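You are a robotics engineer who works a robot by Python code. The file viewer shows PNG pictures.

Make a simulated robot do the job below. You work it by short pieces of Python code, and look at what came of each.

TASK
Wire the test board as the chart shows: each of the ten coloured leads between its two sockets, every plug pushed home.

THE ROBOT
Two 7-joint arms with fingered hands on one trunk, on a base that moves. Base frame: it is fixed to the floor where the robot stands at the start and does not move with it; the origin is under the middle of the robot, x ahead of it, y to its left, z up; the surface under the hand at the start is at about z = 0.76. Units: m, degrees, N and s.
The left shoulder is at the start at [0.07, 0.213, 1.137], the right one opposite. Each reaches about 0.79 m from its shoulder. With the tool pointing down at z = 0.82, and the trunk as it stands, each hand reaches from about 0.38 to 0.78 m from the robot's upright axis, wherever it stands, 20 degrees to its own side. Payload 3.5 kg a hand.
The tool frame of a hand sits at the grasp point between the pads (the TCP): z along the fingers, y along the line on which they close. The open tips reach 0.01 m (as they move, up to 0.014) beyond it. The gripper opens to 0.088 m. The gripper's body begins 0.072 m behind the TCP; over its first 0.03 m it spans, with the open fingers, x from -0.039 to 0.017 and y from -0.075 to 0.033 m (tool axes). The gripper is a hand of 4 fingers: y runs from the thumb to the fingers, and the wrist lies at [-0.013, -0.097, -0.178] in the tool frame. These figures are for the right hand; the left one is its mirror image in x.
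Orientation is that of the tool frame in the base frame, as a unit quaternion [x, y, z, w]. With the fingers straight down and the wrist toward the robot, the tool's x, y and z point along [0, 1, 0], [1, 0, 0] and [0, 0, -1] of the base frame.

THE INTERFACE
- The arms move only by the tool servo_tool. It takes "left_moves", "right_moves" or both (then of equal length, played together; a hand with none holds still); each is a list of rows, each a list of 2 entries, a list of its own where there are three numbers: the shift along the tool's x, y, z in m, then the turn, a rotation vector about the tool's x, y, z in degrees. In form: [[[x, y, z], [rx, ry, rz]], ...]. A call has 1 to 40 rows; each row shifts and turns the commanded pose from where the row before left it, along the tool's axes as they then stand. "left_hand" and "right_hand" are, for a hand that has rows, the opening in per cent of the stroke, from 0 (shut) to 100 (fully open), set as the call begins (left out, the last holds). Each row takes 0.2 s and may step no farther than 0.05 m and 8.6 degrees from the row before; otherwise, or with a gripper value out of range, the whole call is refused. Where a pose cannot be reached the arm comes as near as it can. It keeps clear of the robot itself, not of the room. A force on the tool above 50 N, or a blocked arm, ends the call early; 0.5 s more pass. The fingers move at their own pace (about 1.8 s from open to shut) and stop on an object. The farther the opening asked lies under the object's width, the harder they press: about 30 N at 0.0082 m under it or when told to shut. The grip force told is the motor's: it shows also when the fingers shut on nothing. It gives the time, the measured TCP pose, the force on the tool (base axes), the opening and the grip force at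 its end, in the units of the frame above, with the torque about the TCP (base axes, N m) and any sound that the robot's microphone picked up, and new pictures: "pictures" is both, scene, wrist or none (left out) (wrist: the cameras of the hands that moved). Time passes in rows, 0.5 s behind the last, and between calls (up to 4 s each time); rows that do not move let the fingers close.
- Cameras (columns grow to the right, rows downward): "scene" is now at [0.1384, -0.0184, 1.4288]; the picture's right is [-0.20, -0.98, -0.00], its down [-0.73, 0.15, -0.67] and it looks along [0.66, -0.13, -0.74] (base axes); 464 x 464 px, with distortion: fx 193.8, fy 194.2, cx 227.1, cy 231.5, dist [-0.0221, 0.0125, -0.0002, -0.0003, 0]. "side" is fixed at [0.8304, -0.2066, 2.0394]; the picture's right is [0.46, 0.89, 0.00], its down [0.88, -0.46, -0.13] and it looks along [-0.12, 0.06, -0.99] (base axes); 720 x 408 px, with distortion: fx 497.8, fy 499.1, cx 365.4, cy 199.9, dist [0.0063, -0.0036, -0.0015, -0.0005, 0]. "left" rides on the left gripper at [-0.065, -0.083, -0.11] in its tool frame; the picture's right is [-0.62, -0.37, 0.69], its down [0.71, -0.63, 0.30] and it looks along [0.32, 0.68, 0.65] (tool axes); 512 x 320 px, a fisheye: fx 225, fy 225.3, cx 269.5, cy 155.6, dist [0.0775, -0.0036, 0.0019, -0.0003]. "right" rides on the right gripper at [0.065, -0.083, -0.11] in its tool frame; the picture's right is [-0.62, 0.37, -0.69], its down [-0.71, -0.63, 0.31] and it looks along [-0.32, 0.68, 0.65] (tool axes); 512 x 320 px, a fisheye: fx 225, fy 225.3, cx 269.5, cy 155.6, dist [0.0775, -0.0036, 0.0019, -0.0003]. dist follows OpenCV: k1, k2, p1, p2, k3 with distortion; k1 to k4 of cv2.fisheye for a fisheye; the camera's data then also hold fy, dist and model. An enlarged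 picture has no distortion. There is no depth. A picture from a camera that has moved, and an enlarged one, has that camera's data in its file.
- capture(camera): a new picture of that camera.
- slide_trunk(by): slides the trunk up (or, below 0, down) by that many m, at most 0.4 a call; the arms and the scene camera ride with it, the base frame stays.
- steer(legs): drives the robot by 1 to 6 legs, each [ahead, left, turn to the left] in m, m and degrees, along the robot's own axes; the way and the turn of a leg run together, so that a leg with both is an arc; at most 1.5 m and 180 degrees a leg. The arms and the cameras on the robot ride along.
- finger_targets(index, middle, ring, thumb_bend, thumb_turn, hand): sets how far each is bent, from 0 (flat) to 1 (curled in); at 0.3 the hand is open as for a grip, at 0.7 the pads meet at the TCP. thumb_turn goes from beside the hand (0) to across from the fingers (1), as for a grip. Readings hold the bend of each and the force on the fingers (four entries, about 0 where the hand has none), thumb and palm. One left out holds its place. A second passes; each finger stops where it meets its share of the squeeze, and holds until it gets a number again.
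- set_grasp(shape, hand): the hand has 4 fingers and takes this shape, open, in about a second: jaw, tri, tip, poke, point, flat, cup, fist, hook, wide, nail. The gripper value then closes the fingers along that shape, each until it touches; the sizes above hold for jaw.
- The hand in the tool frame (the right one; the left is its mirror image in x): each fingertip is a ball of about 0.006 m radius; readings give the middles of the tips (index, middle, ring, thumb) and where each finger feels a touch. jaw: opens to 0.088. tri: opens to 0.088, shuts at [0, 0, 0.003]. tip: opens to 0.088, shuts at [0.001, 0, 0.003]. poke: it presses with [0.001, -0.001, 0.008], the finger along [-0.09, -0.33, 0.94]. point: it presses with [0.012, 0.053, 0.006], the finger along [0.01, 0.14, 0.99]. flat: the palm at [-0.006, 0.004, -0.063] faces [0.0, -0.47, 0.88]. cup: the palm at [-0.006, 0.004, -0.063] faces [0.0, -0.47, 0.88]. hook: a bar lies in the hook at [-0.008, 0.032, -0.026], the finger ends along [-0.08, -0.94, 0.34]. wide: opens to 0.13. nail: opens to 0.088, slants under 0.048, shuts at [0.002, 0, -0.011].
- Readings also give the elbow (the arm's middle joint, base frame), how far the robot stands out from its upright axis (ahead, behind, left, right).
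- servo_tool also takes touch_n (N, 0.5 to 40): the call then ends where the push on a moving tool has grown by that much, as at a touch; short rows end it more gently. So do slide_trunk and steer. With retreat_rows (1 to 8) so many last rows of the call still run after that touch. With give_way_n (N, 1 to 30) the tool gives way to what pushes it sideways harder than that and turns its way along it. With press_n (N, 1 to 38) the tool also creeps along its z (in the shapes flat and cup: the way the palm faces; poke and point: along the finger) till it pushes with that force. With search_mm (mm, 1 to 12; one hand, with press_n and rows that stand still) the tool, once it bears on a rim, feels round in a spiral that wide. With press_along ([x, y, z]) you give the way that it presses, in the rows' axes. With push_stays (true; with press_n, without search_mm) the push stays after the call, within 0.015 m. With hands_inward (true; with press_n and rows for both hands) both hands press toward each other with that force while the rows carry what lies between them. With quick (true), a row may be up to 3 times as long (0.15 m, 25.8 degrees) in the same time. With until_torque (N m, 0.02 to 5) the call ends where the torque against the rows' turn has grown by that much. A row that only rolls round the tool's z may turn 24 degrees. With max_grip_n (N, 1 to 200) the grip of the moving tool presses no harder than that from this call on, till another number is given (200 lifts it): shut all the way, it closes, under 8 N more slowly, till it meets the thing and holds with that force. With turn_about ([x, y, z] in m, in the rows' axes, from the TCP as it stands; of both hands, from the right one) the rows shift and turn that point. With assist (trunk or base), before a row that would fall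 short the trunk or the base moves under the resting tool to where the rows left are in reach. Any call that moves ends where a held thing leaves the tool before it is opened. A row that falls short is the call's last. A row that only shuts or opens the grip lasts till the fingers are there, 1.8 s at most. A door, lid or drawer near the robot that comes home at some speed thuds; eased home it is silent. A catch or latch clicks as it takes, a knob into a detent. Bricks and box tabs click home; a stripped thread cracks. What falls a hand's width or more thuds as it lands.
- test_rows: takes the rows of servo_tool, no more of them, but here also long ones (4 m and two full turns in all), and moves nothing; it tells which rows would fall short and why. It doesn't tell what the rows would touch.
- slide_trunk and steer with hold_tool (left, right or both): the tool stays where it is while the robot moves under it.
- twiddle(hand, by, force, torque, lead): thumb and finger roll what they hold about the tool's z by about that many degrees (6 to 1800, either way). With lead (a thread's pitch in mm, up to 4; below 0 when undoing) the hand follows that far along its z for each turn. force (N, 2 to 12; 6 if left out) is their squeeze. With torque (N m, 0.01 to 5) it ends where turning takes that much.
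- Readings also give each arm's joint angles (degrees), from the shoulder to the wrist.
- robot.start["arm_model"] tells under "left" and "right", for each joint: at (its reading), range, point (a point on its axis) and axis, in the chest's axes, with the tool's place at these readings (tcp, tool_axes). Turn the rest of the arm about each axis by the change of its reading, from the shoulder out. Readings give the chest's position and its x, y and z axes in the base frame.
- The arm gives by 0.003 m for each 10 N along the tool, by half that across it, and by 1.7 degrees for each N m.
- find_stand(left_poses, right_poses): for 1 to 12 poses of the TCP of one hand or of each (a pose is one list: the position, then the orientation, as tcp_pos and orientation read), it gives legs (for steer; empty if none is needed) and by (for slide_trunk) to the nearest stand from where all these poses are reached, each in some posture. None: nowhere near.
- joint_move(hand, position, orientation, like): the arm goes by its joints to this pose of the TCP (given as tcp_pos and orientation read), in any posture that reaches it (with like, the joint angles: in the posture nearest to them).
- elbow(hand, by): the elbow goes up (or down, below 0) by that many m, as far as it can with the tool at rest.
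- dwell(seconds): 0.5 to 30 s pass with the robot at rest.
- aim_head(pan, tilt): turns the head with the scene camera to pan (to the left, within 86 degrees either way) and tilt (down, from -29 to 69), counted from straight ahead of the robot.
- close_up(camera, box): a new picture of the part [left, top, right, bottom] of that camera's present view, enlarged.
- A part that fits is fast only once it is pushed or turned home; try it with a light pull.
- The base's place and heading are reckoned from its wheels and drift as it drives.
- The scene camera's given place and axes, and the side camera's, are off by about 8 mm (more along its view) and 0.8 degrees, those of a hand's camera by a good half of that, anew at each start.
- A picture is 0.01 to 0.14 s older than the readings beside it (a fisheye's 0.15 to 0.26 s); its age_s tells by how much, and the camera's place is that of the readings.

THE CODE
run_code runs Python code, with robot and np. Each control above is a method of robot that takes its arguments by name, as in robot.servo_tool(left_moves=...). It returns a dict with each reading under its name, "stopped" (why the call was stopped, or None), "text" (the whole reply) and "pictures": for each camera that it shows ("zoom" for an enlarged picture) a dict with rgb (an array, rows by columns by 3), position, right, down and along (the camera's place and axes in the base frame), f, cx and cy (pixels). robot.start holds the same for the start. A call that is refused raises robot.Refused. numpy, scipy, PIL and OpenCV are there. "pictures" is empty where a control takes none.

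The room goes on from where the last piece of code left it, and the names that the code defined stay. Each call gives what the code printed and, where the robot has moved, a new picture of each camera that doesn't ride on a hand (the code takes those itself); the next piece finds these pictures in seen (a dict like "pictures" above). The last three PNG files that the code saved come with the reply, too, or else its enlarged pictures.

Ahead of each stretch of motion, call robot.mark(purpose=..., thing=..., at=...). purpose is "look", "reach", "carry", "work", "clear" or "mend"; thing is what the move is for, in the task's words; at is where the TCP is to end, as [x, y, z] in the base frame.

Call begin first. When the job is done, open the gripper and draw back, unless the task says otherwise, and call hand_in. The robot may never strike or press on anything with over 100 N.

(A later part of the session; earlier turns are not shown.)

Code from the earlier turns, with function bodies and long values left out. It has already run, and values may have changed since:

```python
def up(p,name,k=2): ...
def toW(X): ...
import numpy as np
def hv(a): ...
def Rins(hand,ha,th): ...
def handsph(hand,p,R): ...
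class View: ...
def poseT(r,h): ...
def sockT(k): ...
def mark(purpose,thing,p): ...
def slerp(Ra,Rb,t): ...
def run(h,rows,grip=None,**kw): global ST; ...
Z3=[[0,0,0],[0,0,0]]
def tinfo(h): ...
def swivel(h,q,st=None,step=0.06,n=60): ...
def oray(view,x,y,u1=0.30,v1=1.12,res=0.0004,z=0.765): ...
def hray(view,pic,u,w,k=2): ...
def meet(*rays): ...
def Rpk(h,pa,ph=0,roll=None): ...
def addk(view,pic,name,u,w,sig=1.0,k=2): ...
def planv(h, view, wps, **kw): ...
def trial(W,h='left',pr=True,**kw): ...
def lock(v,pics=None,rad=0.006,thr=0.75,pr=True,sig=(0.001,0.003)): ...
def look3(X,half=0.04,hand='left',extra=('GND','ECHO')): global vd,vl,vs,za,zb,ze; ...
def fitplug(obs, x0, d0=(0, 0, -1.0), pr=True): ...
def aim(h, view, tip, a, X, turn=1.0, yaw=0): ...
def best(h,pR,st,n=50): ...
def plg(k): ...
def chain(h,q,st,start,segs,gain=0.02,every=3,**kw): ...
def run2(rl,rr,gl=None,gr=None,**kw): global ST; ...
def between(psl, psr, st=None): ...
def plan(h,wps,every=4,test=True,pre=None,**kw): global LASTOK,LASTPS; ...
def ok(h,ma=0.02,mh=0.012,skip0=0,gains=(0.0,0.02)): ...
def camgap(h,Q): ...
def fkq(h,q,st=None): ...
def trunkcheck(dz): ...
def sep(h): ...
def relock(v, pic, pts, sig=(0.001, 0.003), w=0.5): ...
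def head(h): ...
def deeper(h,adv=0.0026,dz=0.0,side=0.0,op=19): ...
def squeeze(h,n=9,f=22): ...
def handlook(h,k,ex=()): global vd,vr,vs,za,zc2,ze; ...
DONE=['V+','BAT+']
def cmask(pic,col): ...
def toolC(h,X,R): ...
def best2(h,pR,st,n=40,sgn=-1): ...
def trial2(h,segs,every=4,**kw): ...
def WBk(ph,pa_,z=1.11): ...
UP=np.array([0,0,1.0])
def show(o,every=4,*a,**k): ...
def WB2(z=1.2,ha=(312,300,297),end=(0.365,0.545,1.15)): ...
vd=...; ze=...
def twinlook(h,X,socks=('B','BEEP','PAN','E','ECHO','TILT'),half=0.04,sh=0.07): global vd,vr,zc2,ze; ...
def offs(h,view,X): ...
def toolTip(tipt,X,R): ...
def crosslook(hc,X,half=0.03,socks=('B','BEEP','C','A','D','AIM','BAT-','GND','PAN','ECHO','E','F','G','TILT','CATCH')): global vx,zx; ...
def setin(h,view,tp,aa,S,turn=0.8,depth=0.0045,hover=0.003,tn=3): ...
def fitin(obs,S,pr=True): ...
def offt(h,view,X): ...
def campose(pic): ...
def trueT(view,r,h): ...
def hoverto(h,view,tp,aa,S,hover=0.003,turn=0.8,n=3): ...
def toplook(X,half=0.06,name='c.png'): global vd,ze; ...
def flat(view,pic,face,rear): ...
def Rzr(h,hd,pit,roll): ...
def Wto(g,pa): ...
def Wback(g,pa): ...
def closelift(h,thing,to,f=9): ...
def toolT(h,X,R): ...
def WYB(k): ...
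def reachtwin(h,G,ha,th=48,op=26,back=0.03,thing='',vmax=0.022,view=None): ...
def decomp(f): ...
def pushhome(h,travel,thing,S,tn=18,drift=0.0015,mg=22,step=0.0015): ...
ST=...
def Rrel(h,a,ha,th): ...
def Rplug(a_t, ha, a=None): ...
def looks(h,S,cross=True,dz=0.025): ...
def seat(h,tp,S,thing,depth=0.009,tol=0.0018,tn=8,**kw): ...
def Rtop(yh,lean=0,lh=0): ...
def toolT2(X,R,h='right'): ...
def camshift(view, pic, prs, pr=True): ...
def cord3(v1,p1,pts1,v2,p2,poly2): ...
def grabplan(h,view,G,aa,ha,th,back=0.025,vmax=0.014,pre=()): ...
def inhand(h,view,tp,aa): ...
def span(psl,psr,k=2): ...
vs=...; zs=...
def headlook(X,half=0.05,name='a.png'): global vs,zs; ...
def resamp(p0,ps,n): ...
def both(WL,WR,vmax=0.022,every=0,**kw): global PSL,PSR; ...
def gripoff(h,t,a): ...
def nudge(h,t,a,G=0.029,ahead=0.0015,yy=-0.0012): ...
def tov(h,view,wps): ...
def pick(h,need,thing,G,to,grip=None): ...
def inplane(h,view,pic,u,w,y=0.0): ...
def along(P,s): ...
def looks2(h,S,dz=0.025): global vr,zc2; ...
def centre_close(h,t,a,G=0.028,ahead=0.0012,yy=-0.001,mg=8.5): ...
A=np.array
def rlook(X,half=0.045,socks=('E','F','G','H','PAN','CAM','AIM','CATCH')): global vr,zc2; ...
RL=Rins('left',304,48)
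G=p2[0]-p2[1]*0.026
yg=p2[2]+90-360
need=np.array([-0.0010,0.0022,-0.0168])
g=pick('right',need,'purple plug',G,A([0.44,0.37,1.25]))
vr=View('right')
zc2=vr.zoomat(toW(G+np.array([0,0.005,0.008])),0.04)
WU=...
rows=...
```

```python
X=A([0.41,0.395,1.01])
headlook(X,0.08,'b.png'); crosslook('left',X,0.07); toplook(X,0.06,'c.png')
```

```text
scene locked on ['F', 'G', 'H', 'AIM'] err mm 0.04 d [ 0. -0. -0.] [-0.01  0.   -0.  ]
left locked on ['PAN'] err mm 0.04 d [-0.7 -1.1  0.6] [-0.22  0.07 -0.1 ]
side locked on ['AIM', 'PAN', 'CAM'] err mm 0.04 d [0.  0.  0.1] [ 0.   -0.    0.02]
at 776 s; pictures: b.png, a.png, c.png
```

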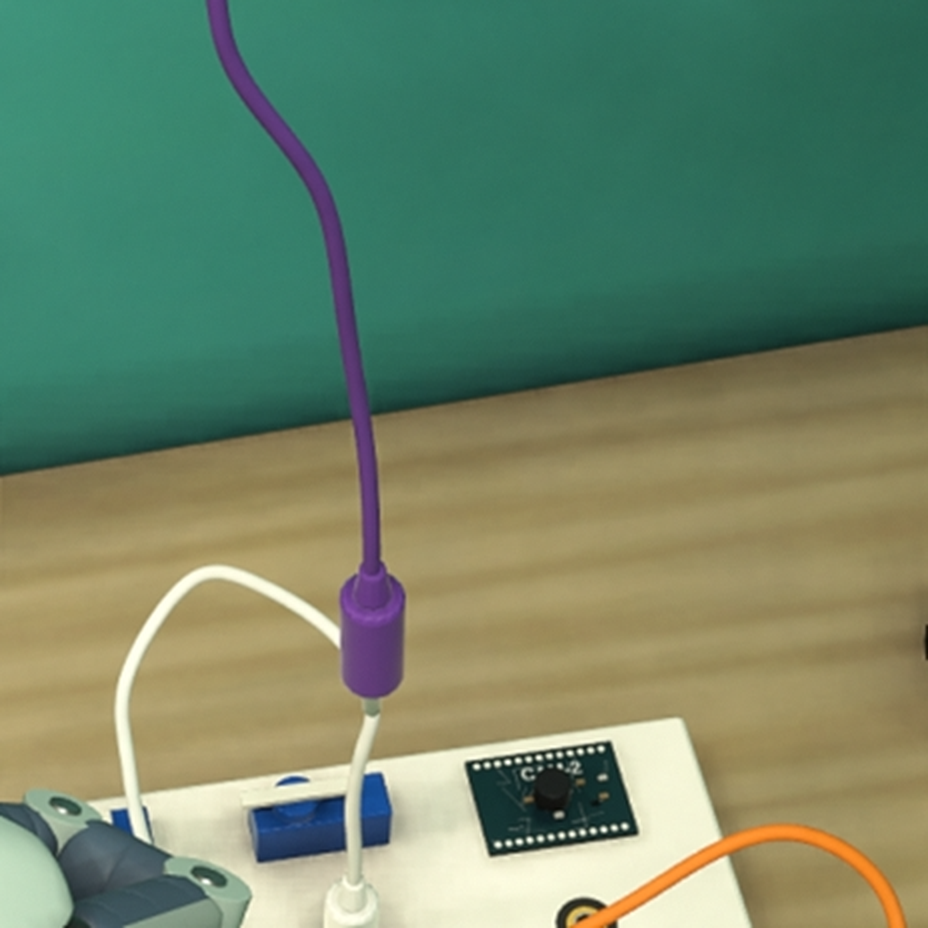

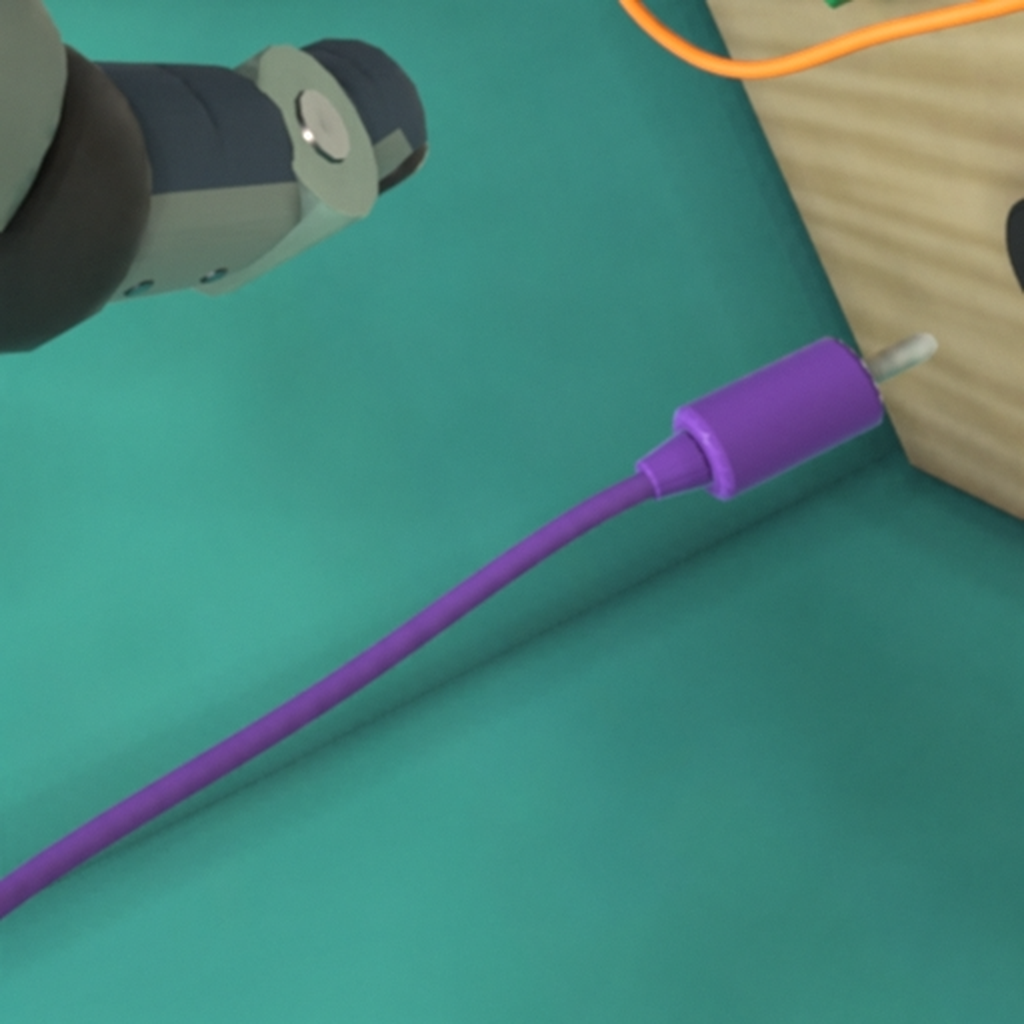

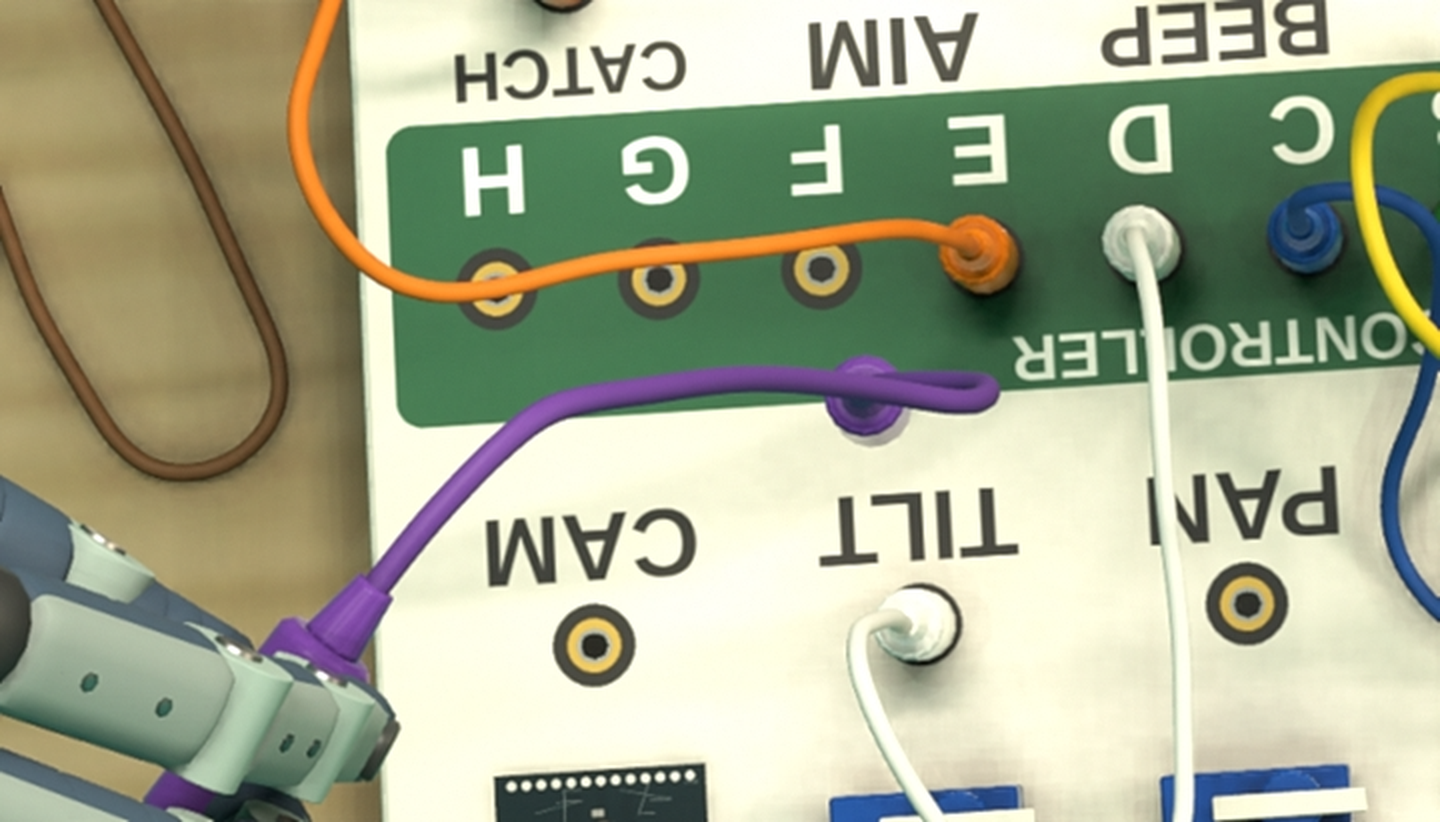

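```python
tp,aa=fitplug([(vs,zs,'tip',372,714),(vs,zs,'rear',373,597),(vs,zs,'boot',373,568),(vx,zx,'tip',935,341),(vx,zx,'rear',703,452),(vx,zx,'boot',648,479),(vd,ze,'rear',864,395)],A([0.40,0.40,0.94]))
P=cord3(vx,zx,[(648,480),(550,538),(450,608),(350,680),(250,740),(100,833),(10,892)],vs,zs,[(373,590),(373,560),(368,480),(355,380),(342,290),(330,220),(310,170),(240,75),(217,10)])
Gc,ac=along(P,0.055); print(Gc,ac)
vx1,zx1=vx,zx
crosslook('left',A([0.43,0.435,0.86]),0.075); toplook(A([0.43,0.435,0.86]),0.07,'c.png')
```

```text
plug tip [0.4087 0.4099 0.9426] dir [ 0.025 -0.042 -0.999] tilt 2.8 heading -59 max res mm 0.46
(648, 480) [373. 572.] [0.4072 0.4121 0.9897] 0.0
(550, 538) [370. 517.] [0.4076 0.4133 1.0053] 0.1
(450, 608) [365. 454.] [0.409  0.4147 1.0212] 0.1
(350, 680) [356. 390.] [0.4106 0.4163 1.0365] 0.2
(250, 740) [349. 338.] [0.4105 0.4183 1.0504] 0.1
(100, 833) [336. 258.] [0.4107 0.421  1.0703] 0.0
(10, 892) [326. 210.] [0.411  0.4231 1.0816] 0.1
[0.4105 0.4174 1.0443] [-0.007  -0.1341 -0.9909]
left locked on ['PAN', 'H', 'CAM'] err mm 0.19 d [-0.7 -1.7  0.2] [-0.19  0.06 -0.04]
side locked on ['AIM', 'PAN', 'CAM'] err mm 0.02 d [0. 0. 0.] [ 0.   -0.    0.02]
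at 776 s; pictures: a.png, c.png
```

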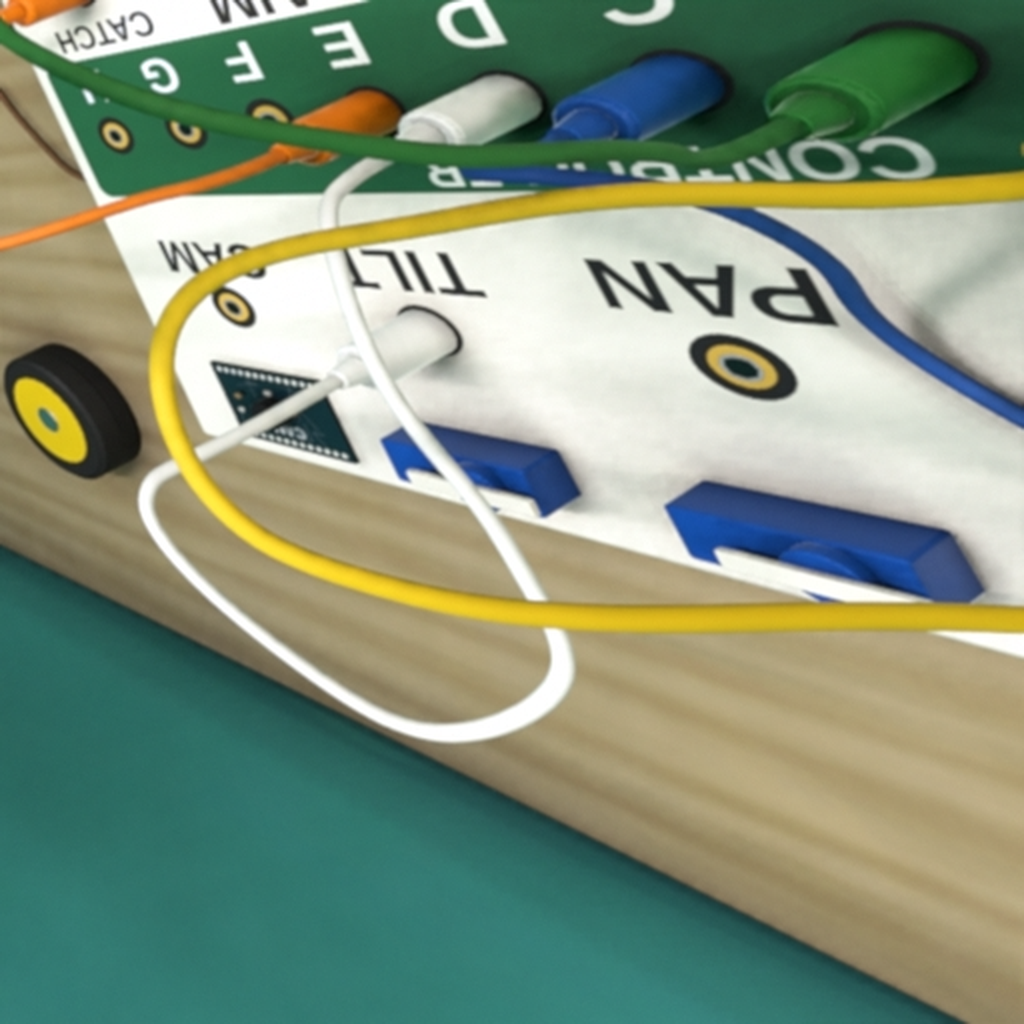

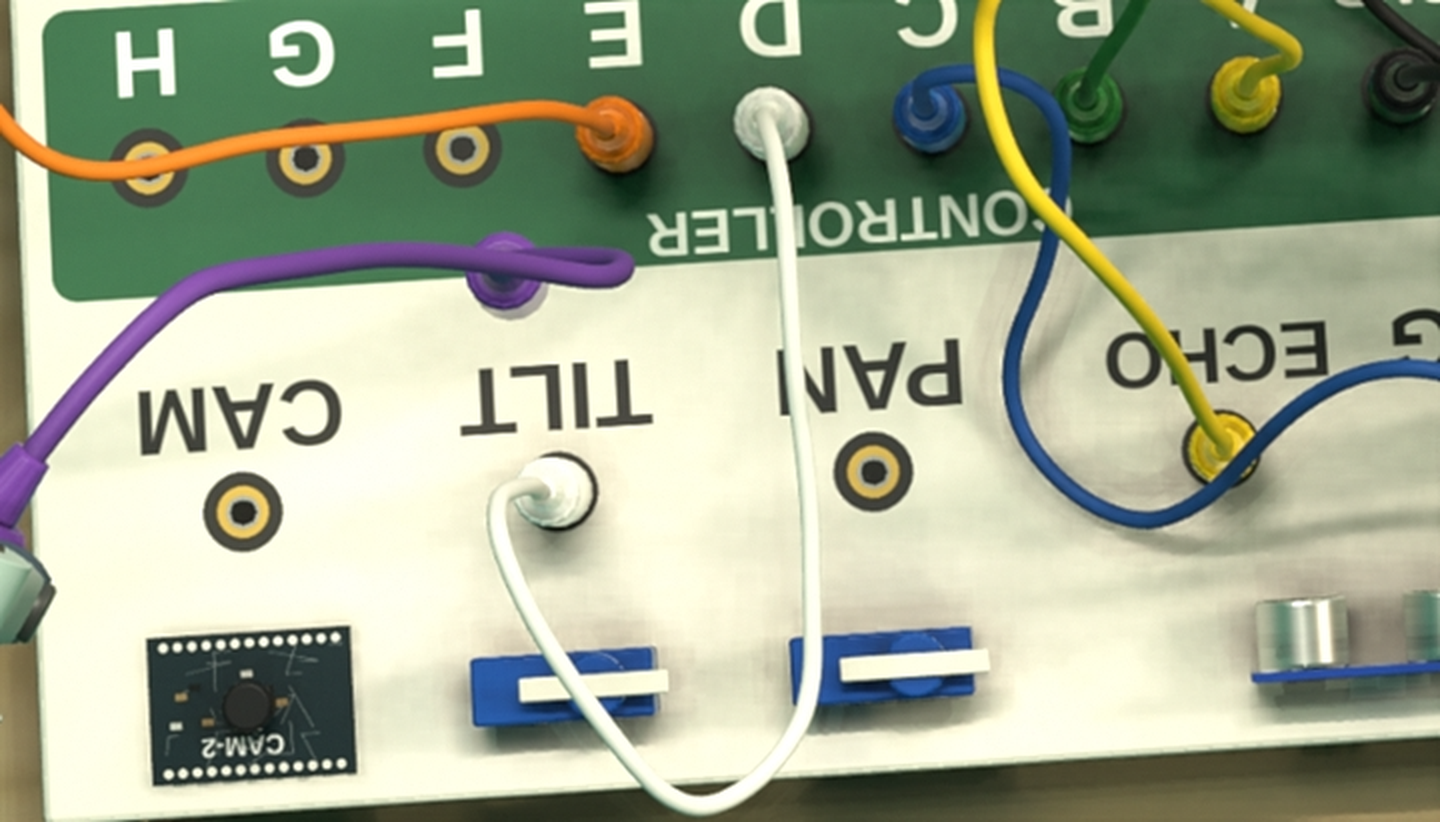

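```python
Wa=cord3(vd,ze,[(780,190),(790,300),(798,390),(805,470),(812,620),(805,720),(760,780)],vx,zx,[(400,145),(345,180),(328,215),(345,300),(385,380),(470,495),(535,590),(565,665),(545,705),(500,728)])
Wb=cord3(vd,ze,[(705,805),(650,780),(570,680),(510,570),(497,510)],vx,zx,[(500,728),(450,735),(340,695),(220,600),(150,515),(160,472),(240,432),(335,380)])
def boot(k): return sockT(k)+UP*0.0335
CW=np.vstack([boot('D'),boot('D')+A([0.001,0,0.015]),Wa,Wb,boot('TILT')+UP*0.03,boot('TILT')])
CO=np.vstack([boot('E'),[0.3776,0.414,0.857],[0.377,0.40,0.88],[0.378,0.38,0.897],[0.380,0.361,0.907],[0.383,0.345,0.917],[0.376,0.33,0.927],[0.351,0.324,0.93],[0.33,0.329,0.92],[0.305,0.336,0.895],[0.3165,0.3435,0.865],boot('CATCH')])
def dense(C,ds=0.003):
    s=np.r_[0,np.cumsum(np.linalg.norm(np.diff(C,axis=0),axis=1))]; t=np.arange(0,s[-1],ds)
    return np.stack([np.interp(t,s,C[:,i]) for i in range(3)],1), s[-1]
print(dense(CW)[1],dense(CO)[1])
def handchk(h,p_,R_,cords,plugs=None,pr=True,tag=''):
    X,r=handsph(h,p_[None],R_[None]); X=X[0]
    tips=np.array([[0.007,0.009,0.003],[-0.007,0.009,0.003],[0,-0.009,0.003]])*([1,1,1] if h=='right' else [-1,1,1])
    X=np.vstack([X,p_+tips@R_.T]); r=np.r_[r,[0.006]*3]
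    out=[]
    for k in (plugs or DONE):
        Pk=sockT(k)+np.outer(np.linspace(0.006,0.03,6),UP); rk=np.array([.0065,.0065,.0065,.0065,.006,.003])
        d=(np.linalg.norm(X[:,None]-Pk[None],axis=2)-r[:,None]-rk[None]).min()
        if d<0.015: out.append('%s %.0f'%(k,d*1000))
    for nm,C in cords.items():
        D_=dense(C)[0]; d=np.linalg.norm(X[:,None]-D_[None],axis=2)-r[:,None]-0.0015
        j=d.min(0); 
        if j.min()<0.005:
            i=j.argmin(); out.append('%s %.0f at %s (tool %s) len %.0f'%(nm,j.min()*1000,np.round(D_[i],3),np.round(R_.T@(D_[i]-p_),3),(j<0).sum()*3))
    if pr: print(tag,' | '.join(out))
tN=A([0.0212,0.0,0.0211]); aN=A([np.sin(np.radians(43)),0,np.cos(np.radians(43))])
for k,hs in (('PAN',(40,50,60,70,80,90,105,120)),('F',(60,70,80,90,100))):
    for ha in hs:
        for dz in (0.005,-0.015):
            p_,R_=toolTip(tN,sockT(k)+UP*dz,Rplug(aN,ha))
            handchk('right',p_,R_,{'W':CW,'O':CO},tag='%s ha %d dz %.3f:'%(k,ha,dz))
```

```text
(780, 190) [338. 267.] [0.3939 0.4484 0.8657] 0.1
(790, 300) [375. 359.] [0.4127 0.4486 0.8689] 0.0
(798, 390) [420. 427.] [0.4277 0.4485 0.8669] 0.0
(805, 470) [463. 486.] [0.4411 0.4483 0.8641] 0.0
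(812, 620) [539. 600.] [0.4661 0.447  0.8596] 0.1
(805, 720) [554. 688.] [0.4824 0.4445 0.8639] 0.0
(760, 780) [521. 717.] [0.4915 0.4362 0.8657] 0.0
(705, 805) [442. 732.] [0.4943 0.4274 0.8763] 0.2
(650, 780) [365. 704.] [0.4892 0.4194 0.8834] 0.1
(570, 680) [248. 622.] [0.4716 0.4086 0.8929] 0.3
(510, 570) [168. 537.] [0.4529 0.4007 0.8966] 0.1
(497, 510) [236. 434.] [0.4426 0.396  0.8621] 0.0
0.2831999935554197 0.2929501478234265
PAN ha 40 dz 0.005: W -4 at [0.394 0.448 0.866] (tool [ 0.009  0.024 -0.054]) len 30
PAN ha 40 dz -0.015: C 15 | D 13 | TILT 7 | W -9 at [0.44  0.401 0.859] (tool [-0.004 -0.042 -0.061]) len 51 | O -1 at [0.383 0.345 0.917] (tool [ 0.015 -0.048 -0.157]) len 6
PAN ha 50 dz 0.005: W -11 at [0.447 0.398 0.878] (tool [ 0.    -0.042 -0.062]) len 54
PAN ha 50 dz -0.015: D 12 | TILT 10 | W -12 at [0.441 0.4   0.861] (tool [ 0.    -0.036 -0.067]) len 60
PAN ha 60 dz 0.005: W -10 at [0.448 0.399 0.881] (tool [ 0.003 -0.035 -0.068]) len 39
PAN ha 60 dz -0.015: D 15 | TILT 15 | W -7 at [0.446 0.398 0.875] (tool [-0.006 -0.034 -0.08 ]) len 63
PAN ha 70 dz 0.005: W -9 at [0.452 0.4   0.895] (tool [-0.006 -0.029 -0.08 ]) len 42
PAN ha 70 dz -0.015: W -15 at [0.448 0.399 0.881] (tool [-0.007 -0.026 -0.087]) len 69
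PAN ha 80 dz 0.005: W -17 at [0.454 0.401 0.896] (tool [-0.004 -0.022 -0.084]) len 84
PAN ha 80 dz -0.015: W -23 at [0.449 0.399 0.884] (tool [-0.007 -0.017 -0.091]) len 78
PAN ha 90 dz 0.005: W -20 at [0.454 0.401 0.896] (tool [-0.002 -0.012 -0.086]) len 96
PAN ha 90 dz -0.015: W -23 at [0.45  0.399 0.886] (tool [-0.008 -0.008 -0.094]) len 81
PAN ha 105 dz 0.005: W -18 at [0.465 0.406 0.894] (tool [-0.001 -0.009 -0.084]) len 132
PAN ha 105 dz -0.015: TILT 14 | W -21 at [0.47  0.408 0.893] (tool [-0.014 -0.015 -0.097]) len 123
PAN ha 120 dz 0.005: W -14 at [0.475 0.411 0.891] (tool [ 0.002 -0.006 -0.082]) len 123
PAN ha 120 dz -0.015: TILT 8 | W -25 at [0.482 0.415 0.887] (tool [-0.009 -0.014 -0.094]) len 105
F ha 60 dz 0.005: E 9 | O -8 at [0.374 0.33  0.927] (tool [-0.025 -0.027 -0.106]) len 60
F ha 60 dz -0.015: E 5 | O -1 at [0.376 0.331 0.926] (tool [-0.04  -0.028 -0.119]) len 9
F ha 70 dz 0.005: E 10 | O -11 at [0.381 0.34  0.92 ] (tool [-0.026 -0.02  -0.095]) len 63
F ha 70 dz -0.015: E 6 | O 4 at [0.378 0.333 0.925] (tool [-0.038 -0.019 -0.119]) len 0
F ha 80 dz 0.005: E 12 | O -14 at [0.382 0.343 0.919] (tool [-0.025 -0.012 -0.094]) len 54
F ha 80 dz -0.015: E 8 | O 3 at [0.382 0.353 0.912] (tool [-0.042 -0.01  -0.098]) len 0
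F ha 90 dz 0.005: E 13 | O -13 at [0.383 0.345 0.917] (tool [-0.025 -0.006 -0.093]) len 45
F ha 90 dz -0.015: E 10 | O 3 at [0.382 0.353 0.912] (tool [-0.041 -0.004 -0.099]) len 0
F ha 100 dz 0.005: E 14 | O -9 at [0.383 0.345 0.917] (tool [-0.024  0.002 -0.093]) len 36
F ha 100 dz -0.015: E 12
at 776 s; pictures: none, as the robot has not moved
```

```python
rows=grabplan('left',vx1,Gc+hv(304)*0.0012,ac,304,48,vmax=0.018)
if ok('left') and between(LASTPS,[])>0.03:
    mark('reach','purple cord',Gc)
    run('left',rows+[Z3]*2)
    print(ST['stopped']); tinfo('left')
    headlook(Gc,0.04,'b.png'); crosslook('left',Gc,0.035)
```

```text
gain 0.0 arm 0.151 chart @8 hand 0.086 chart @0 maxerr 0.000 end q [ 122   -4   12   81  -64  -21 -116]
gain 0.02 arm 0.146 chart @8 hand 0.086 chart @0 maxerr 0.000 end q [ 119    8   32   86  -41  -31 -129]
9 rows: every row is in reach
arms apart 0.146 @8
left stop: None T [0.4095 0.42   1.045 ] F [-0.2789 -0.1104 -0.4   ] w 0.0257 grip 0.1 q [ 124   -5   12   82  -64  -20 -116] el [0.24 0.72 1.31] zc 1.1761
    {'left_mean force': [-0.36, -0.18, 0.35], 'right_mean force': [-0.01, -0.28, -0.32], 'right_touch': [[0.0067, 0.0056, 0.0036], [-0.0075, 0.005, 0.004], None, [-0.0002, -0.0056, 0.004]], "left joints allow a turn about the tool's z of": [40.0, -130.0]}
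None
  pinch [0.4114 0.4174 1.0426] ff [0.1, 0.1, 0.0, 0.0, 0.0, 0.1] tips [-0.0072, 0.0198, 0.0035] [0.0003, -0.0216, 0.0025] touch None depth None
scene locked on ['F', 'G', 'H', 'AIM', 'PAN'] err mm 0.05 d [ 0.1 -0.1 -0.1] [-0.   -0.   -0.01]
left locked on ['G', 'H'] err mm 0.03 d [-0.2 -0.6  0.4] [-0.1   0.04 -0.  ]
at 778 s; pictures: scene, side, b.png, a.png
```

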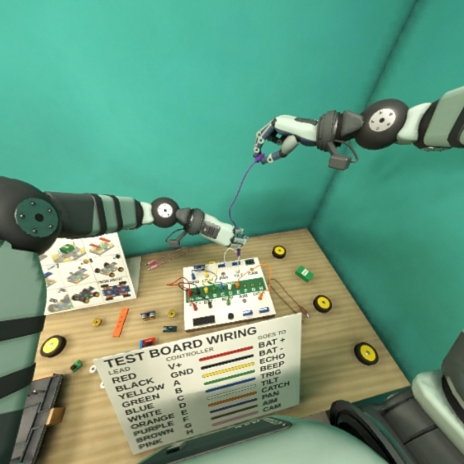

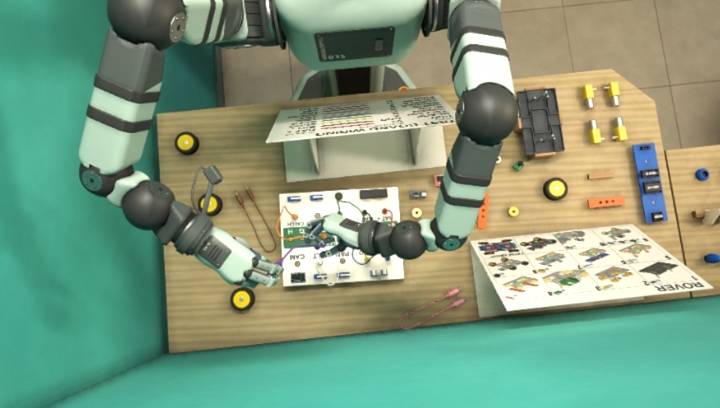

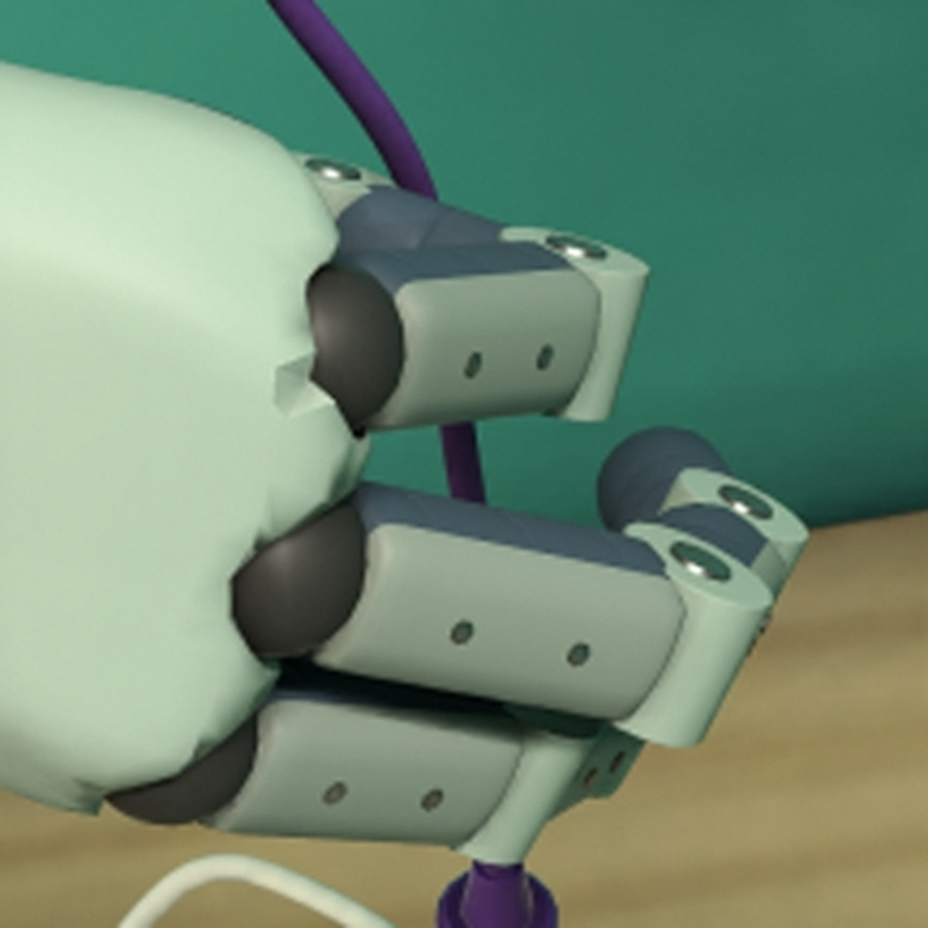

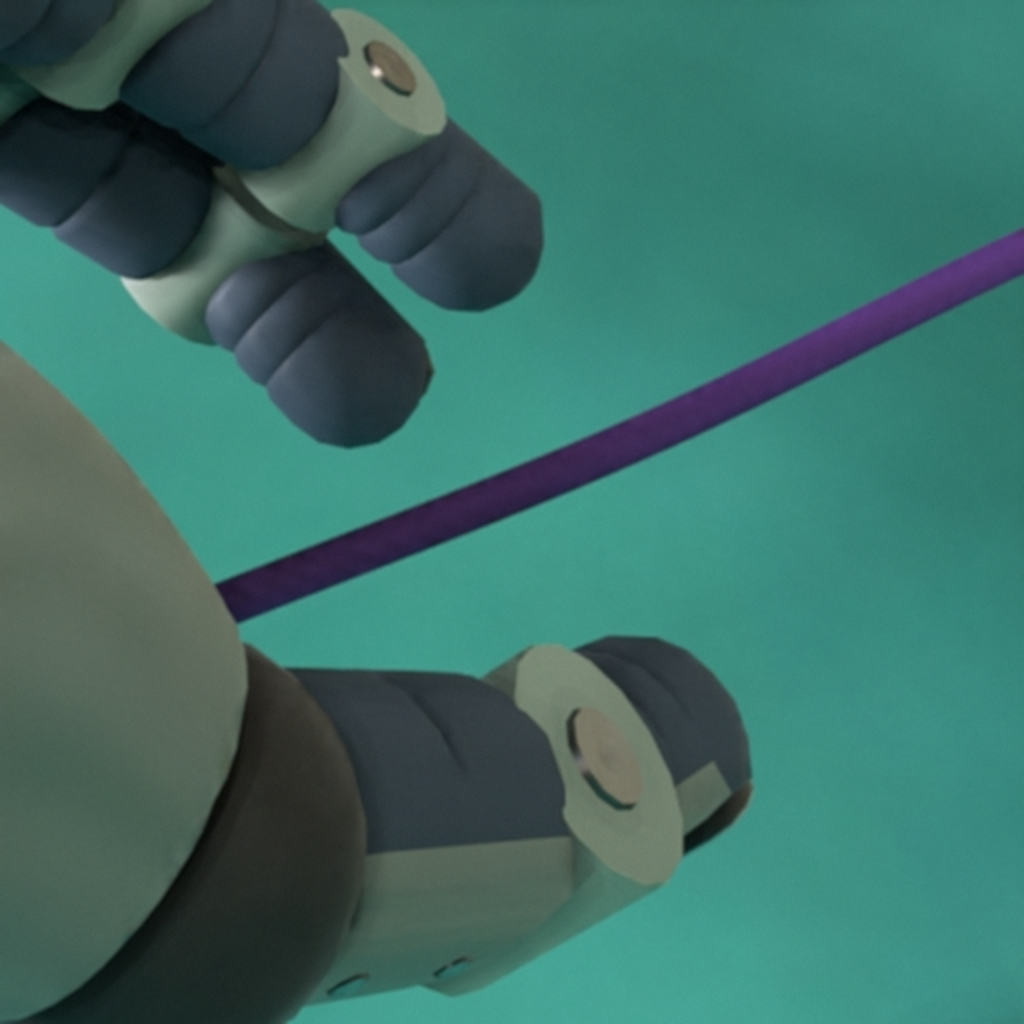

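```python
P=cord3(vx,zx,[(1010,260),(700,412),(512,490),(400,535),(230,602)],vs,zs,[(497,870),(490,700),(466,490),(457,430),(418,190),(370,100),(290,5)])
pt_,Rt=trueT(vx,ST,'left')
c=P[2]; a=(P[1]-P[3]); a/=np.linalg.norm(a)
t=Rt.T@(c+a*0.028-pt_); at=Rt.T@a
s_,f_,y_=gripoff('left',t,at)
pre_=nudge('left',t,at,0.028,0.0016,-0.0005) if abs(f_-0.0016)>0.0012 else []
run('left',pre_+[Z3]*6,0,max_grip_n=7)
tinfo('left')
pl,Rl=poseT(ST,'left'); pr,Rr=poseT(ST,'right')
WL=[(A([0.412,0.44,1.10]),slerp(Rl,RL,0.5)),(A([0.41,0.452,1.175]),RL)]
R1=Rtop(45,35,120)
WR=[(A([0.455,0.32,1.20]),slerp(Rr,R1,0.25)),(A([0.46,0.305,1.12]),slerp(Rr,R1,0.55)),(A([0.46,0.345,1.04]),slerp(Rr,R1,0.85)),(A([0.452,0.41,0.992]),R1)]
rl,rr,good,d=both(WL,WR)
print(good,d,len(rl))
```

```text
(1010, 260) [493. 774.] [0.4081 0.4145 1.0037] 0.2
(700, 412) [476. 582.] [0.4104 0.4166 1.0298] 0.0
(512, 490) [464. 478.] [0.4107 0.4183 1.0445] 0.1
(400, 535) [455. 418.] [0.4107 0.4195 1.053 ] 0.2
(230, 602) [440. 325.] [0.4108 0.4213 1.0655] 0.2
along 26.3 mm; tripod is ahead of the axis by 1.8, toward the fingers by 0.1
left stop: None T [0.4095 0.4202 1.0449] F [-0.8349  0.2072 -0.1   ] w 0.0 grip 6.7 q [ 124   -5   12   82  -64  -20 -116] el [0.24 0.72 1.31] zc 1.1761
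    {'left_mean force': [0.0, 0.15, -0.06], 'right_mean force': [-0.16, -0.06, -0.03], 'right_touch': [[0.0067, 0.0046, 0.0043], [-0.0078, 0.0052, 0.0043], None, [0.0001, -0.0059, 0.0041]], "left joints allow a turn about the tool's z of": [40.0, -130.0]}
  pinch [0.4114 0.4176 1.0425] ff [0.0, 0.1, 0.0, 0.1, 0.1, 0.1] tips [-0.0063, -0.0036, 0.001] [0.0011, -0.0045, 0.003] touch None depth None
gain 0.0 arm 0.152 chart @0 hand 0.175 chart @0 maxerr 0.000 end q [137   1  16  75 -66 -38 -96]
gain 0.02 arm 0.152 chart @0 hand 0.175 chart @0 maxerr 0.000 end q [ 135   11   35   82  -39  -47 -112]
9 rows: every row is in reach
gain 0.0 arm 0.086 wallR @8 hand 0.123 wallB @13 maxerr 0.000 end q [119  11 -14  78 -69 -18 -11]
gain 0.02 arm 0.097 wallR @7 hand 0.123 wallB @13 maxerr 0.000 end q [121  30  16  86 -33 -33 -32]
18 rows: every row is in reach
arms apart 0.102 @17
hand distance [0.213 0.195 0.171 0.151 0.144 0.144 0.156 0.175 0.189]
True 0.10249938426763669 18
at 781 s; pictures: scene, side
```

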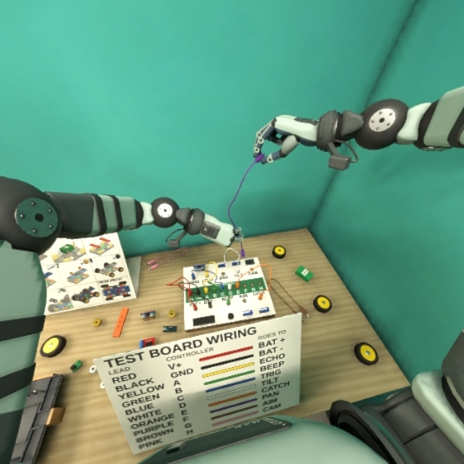

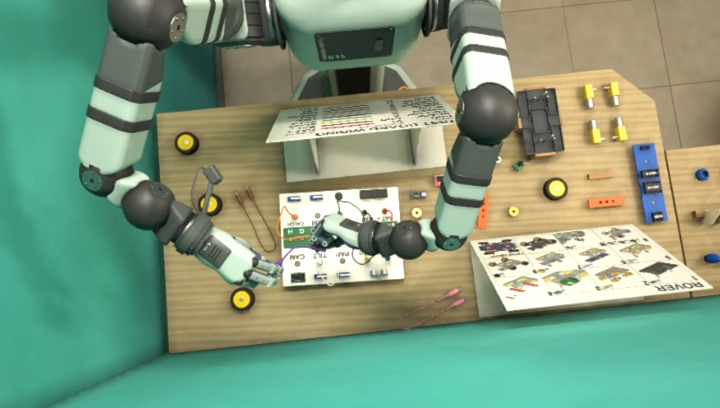

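```python
if good:
    mark('carry','purple lead',WR[-1][0])
    run2(rl+[Z3]*2,rr+[Z3]*2)
    print(ST['stopped']); tinfo('right')
    headlook(A([0.42,0.42,1.07]),0.13,'b.png'); crosslook('left',A([0.42,0.43,1.09]),0.1)
```

```text
left stop: None T [0.4107 0.4494 1.1774] F [ 0.5753 -0.0949 -0.7   ] w 0.0 grip 7.4 q [138   0  16  76 -67 -37 -96] el [0.2  0.74 1.38] zc 1.1759
    {'left_mean force': [-0.22, 0.04, -0.49], 'right_mean force': [-0.26, -0.12, 0.09], 'right_touch': [[0.0067, 0.0046, 0.0043], [-0.0069, 0.006, 0.0032], None, [0.0002, -0.0058, 0.0039]], "left joints allow a turn about the tool's z of": [60.0, -350.0], "right joints allow a turn about the tool's z of": [180.0, -30.0]}
right stop: None T [0.4539 0.4093 0.9912] F [-0.277   0.4281 -0.6   ] w 0.0059 grip 6.1 q [121  14  -9  81 -63 -22 -16] el [0.24 0.24 1.3 ] zc 1.1759
    {'left_mean force': [-0.22, 0.04, -0.49], 'right_mean force': [-0.26, -0.12, 0.09], 'right_touch': [[0.0067, 0.0046, 0.0043], [-0.0069, 0.006, 0.0032], None, [0.0002, -0.0058, 0.0039]], "left joints allow a turn about the tool's z of": [60.0, -350.0], "right joints allow a turn about the tool's z of": [180.0, -30.0]}
None
  pinch [0.4526 0.4111 0.9879] ff [3.6, 2.6, 0.1, 0.0, 5.9, 0.0] tips [0.0075, 0.0086, 0.0044] [0.0, -0.0107, 0.0037] touch [[0.0067, 0.0046, 0.0043], [-0.0069, 0.006, 0.0032], None, [0.0002, -0.0058, 0.0039]] depth [-0.0009, 0.0055, None, 0.004]
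scene locked on ['F', 'G', 'H', 'AIM', 'PAN'] err mm 0.05 d [ 0.1 -0.1 -0.1] [-0.   -0.   -0.01]
left locked on ['G', 'AIM', 'CAM'] err mm 0.27 d [-0.5 -0.4  0.3] [-0.13  0.12 -0.04]
at 785 s; pictures: scene, side, b.png, a.png
```

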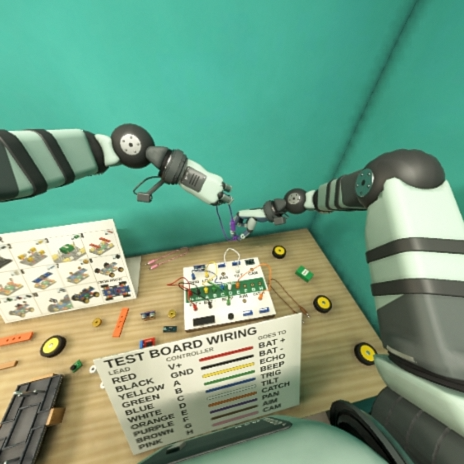

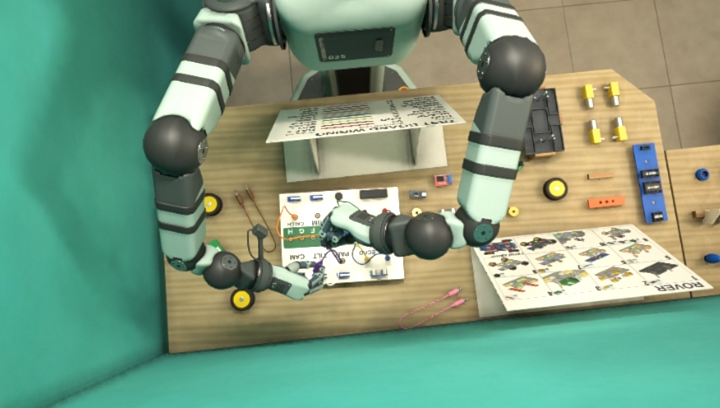

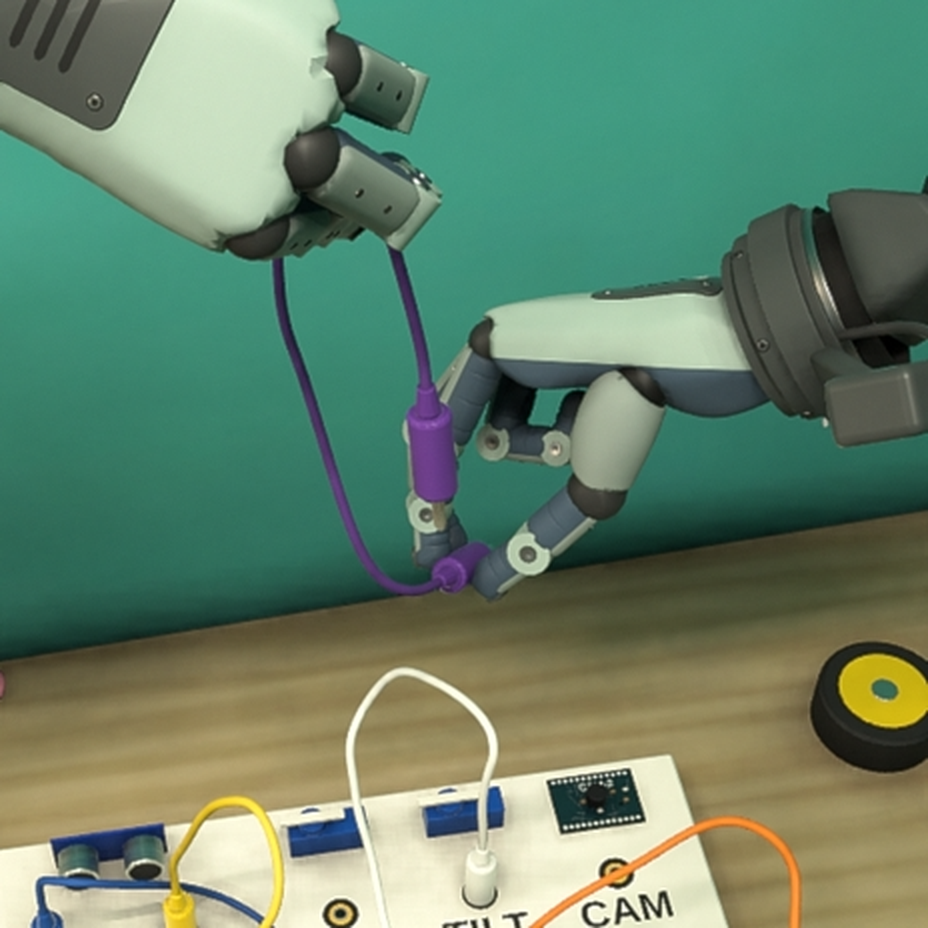

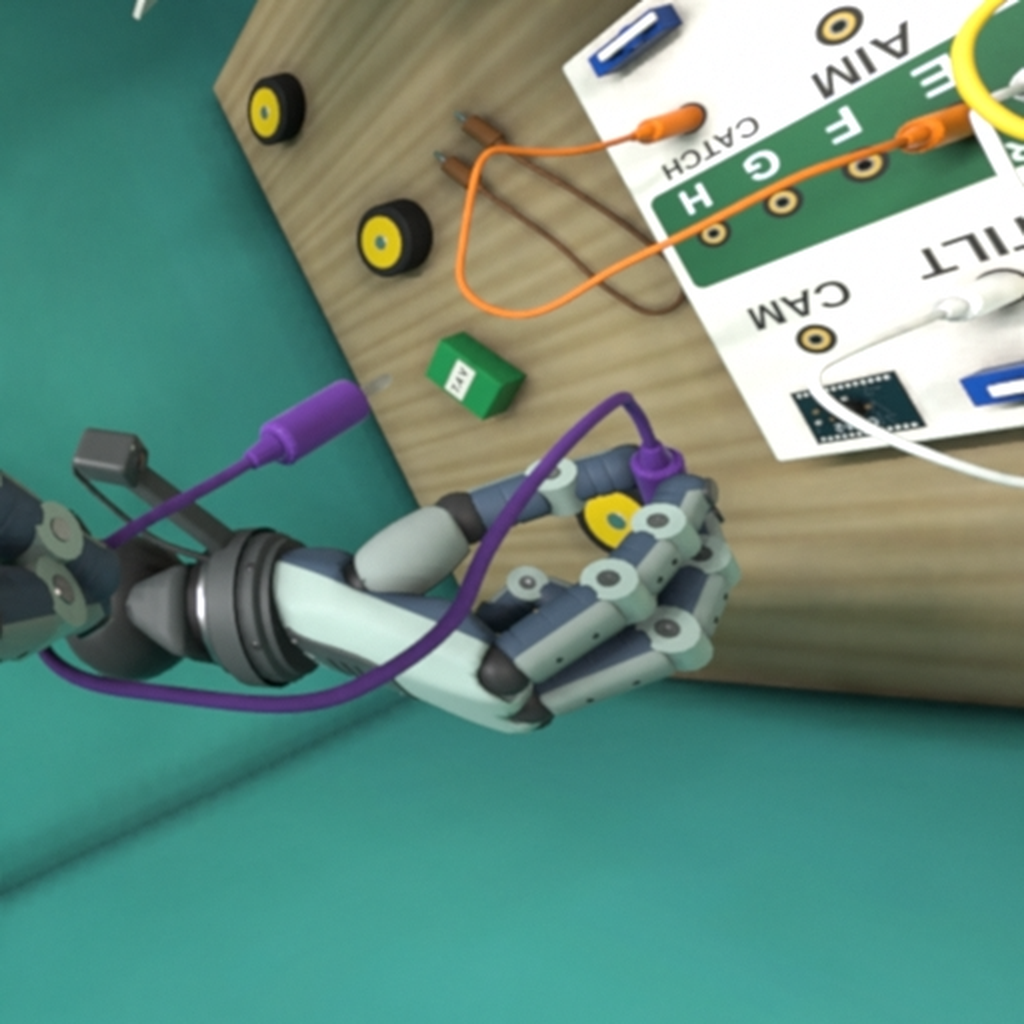

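```python
p,R=poseT(ST,'right')
R2=Rins('right',54,52)
W=[(p+A([0.003,-0.025,0.008]),slerp(R,R2,0.12)),(A([0.44,0.37,0.995]),slerp(R,R2,0.55)),(A([0.42,0.415,0.972]),R2)]
rows=plan('right',W,vmax=0.018,pre=[(p,R)]*2,every=3)
if ok('right') and between([],LASTPS)>0.03:
    mark('clear','purple plug',W[-1][0])
    run('right',rows+[Z3],27); print(ST['stopped'])
```

```text
gain 0.0 arm 0.132 wallR @12 hand 0.125 wallB @3 maxerr 0.000 end q [ 115   12  -13   80  -82  -31 -130]
   0 [0.454 0.409 0.991] q [120  16  -6  80 -60 -24 -16] e 0.000 arm 0.150 chart hand 0.125 wallB self 0.09
   3 [0.456 0.398 0.995] q [120  22   1  80 -54 -29 -25] e 0.000 arm 0.152 chart hand 0.125 wallB self 0.10
   6 [0.455 0.379 0.999] q [119  28   5  79 -54 -36 -45] e 0.000 arm 0.152 wallR hand 0.134 wallB self 0.11
   9 [0.448 0.372 0.997] q [119  32   9  80 -53 -41 -68] e 0.000 arm 0.136 wallR hand 0.156 wallB self 0.12
   12 [0.44  0.37  0.995] q [119  34  11  82 -52 -46 -90] e 0.000 arm 0.126 wallR hand 0.160 plugs self 0.12
   15 [0.432 0.379 0.988] q [ 119   34   12   84  -50  -48 -113] e 0.000 arm 0.127 wallR hand 0.155 plugs self 0.12
   18 [0.425 0.399 0.979] q [ 118   31   11   87  -49  -48 -133] e 0.000 arm 0.139 wallR hand 0.148 plugs self 0.12
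   21 [0.42  0.415 0.972] q [ 118   28   10   88  -50  -46 -146] e 0.000 arm 0.151 chart hand 0.140 plugs self 0.11
   21 [0.42  0.415 0.972] q [ 118   28   10   88  -50  -46 -146] e 0.000 arm 0.151 chart hand 0.140 plugs self 0.11
gain 0.02 arm 0.125 wallR @13 hand 0.125 wallB @3 maxerr 0.000 end q [ 118   28   10   88  -50  -46 -146]
22 rows: every row is in reach
arms apart 0.103 @0
right stop: None T [0.4169 0.4173 0.973 ] F [0.6702 0.4805 0.9   ] w 0.0241 grip 0.0 q [ 118   18   -6   85  -72  -38 -136] el [0.24 0.23 1.28] zc 1.1758
    {"right joints allow a turn about the tool's z of": [160.0, -50.0]}
None
at 791 s; pictures: scene, side
```

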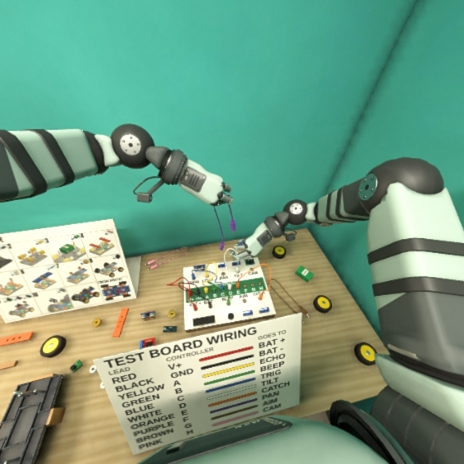

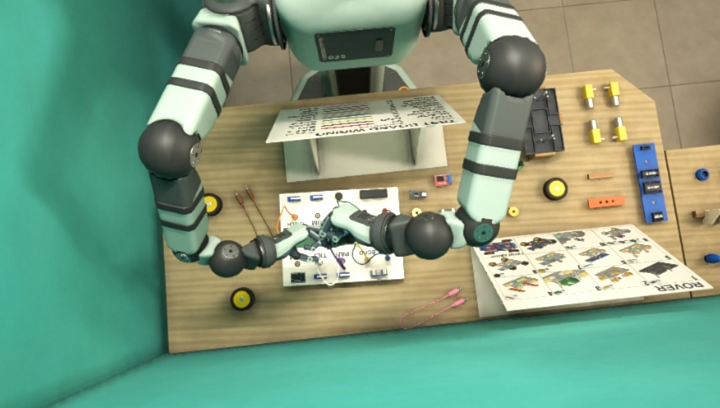

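```python
X=A([0.44,0.455,0.965])
rlook(X,0.05); crosslook('left',X,0.04); headlook(X,0.05,'c.png')
```

```text
right locked on ['F', 'G', 'H', 'AIM', 'PAN'] err mm 0.12 d [1.8 0.4 0.8] [ 0.09 -0.07 -0.12]
left locked on ['AIM', 'G', 'CAM'] err mm 0.10 d [-0.6 -0.8 -0.4] [-0.13  0.1  -0.08]
scene locked on ['F', 'G', 'H', 'AIM', 'PAN'] err mm 0.05 d [ 0.1 -0.1 -0.1] [-0.   -0.   -0.01]
at 791 s; pictures: b.png, a.png, c.png
```

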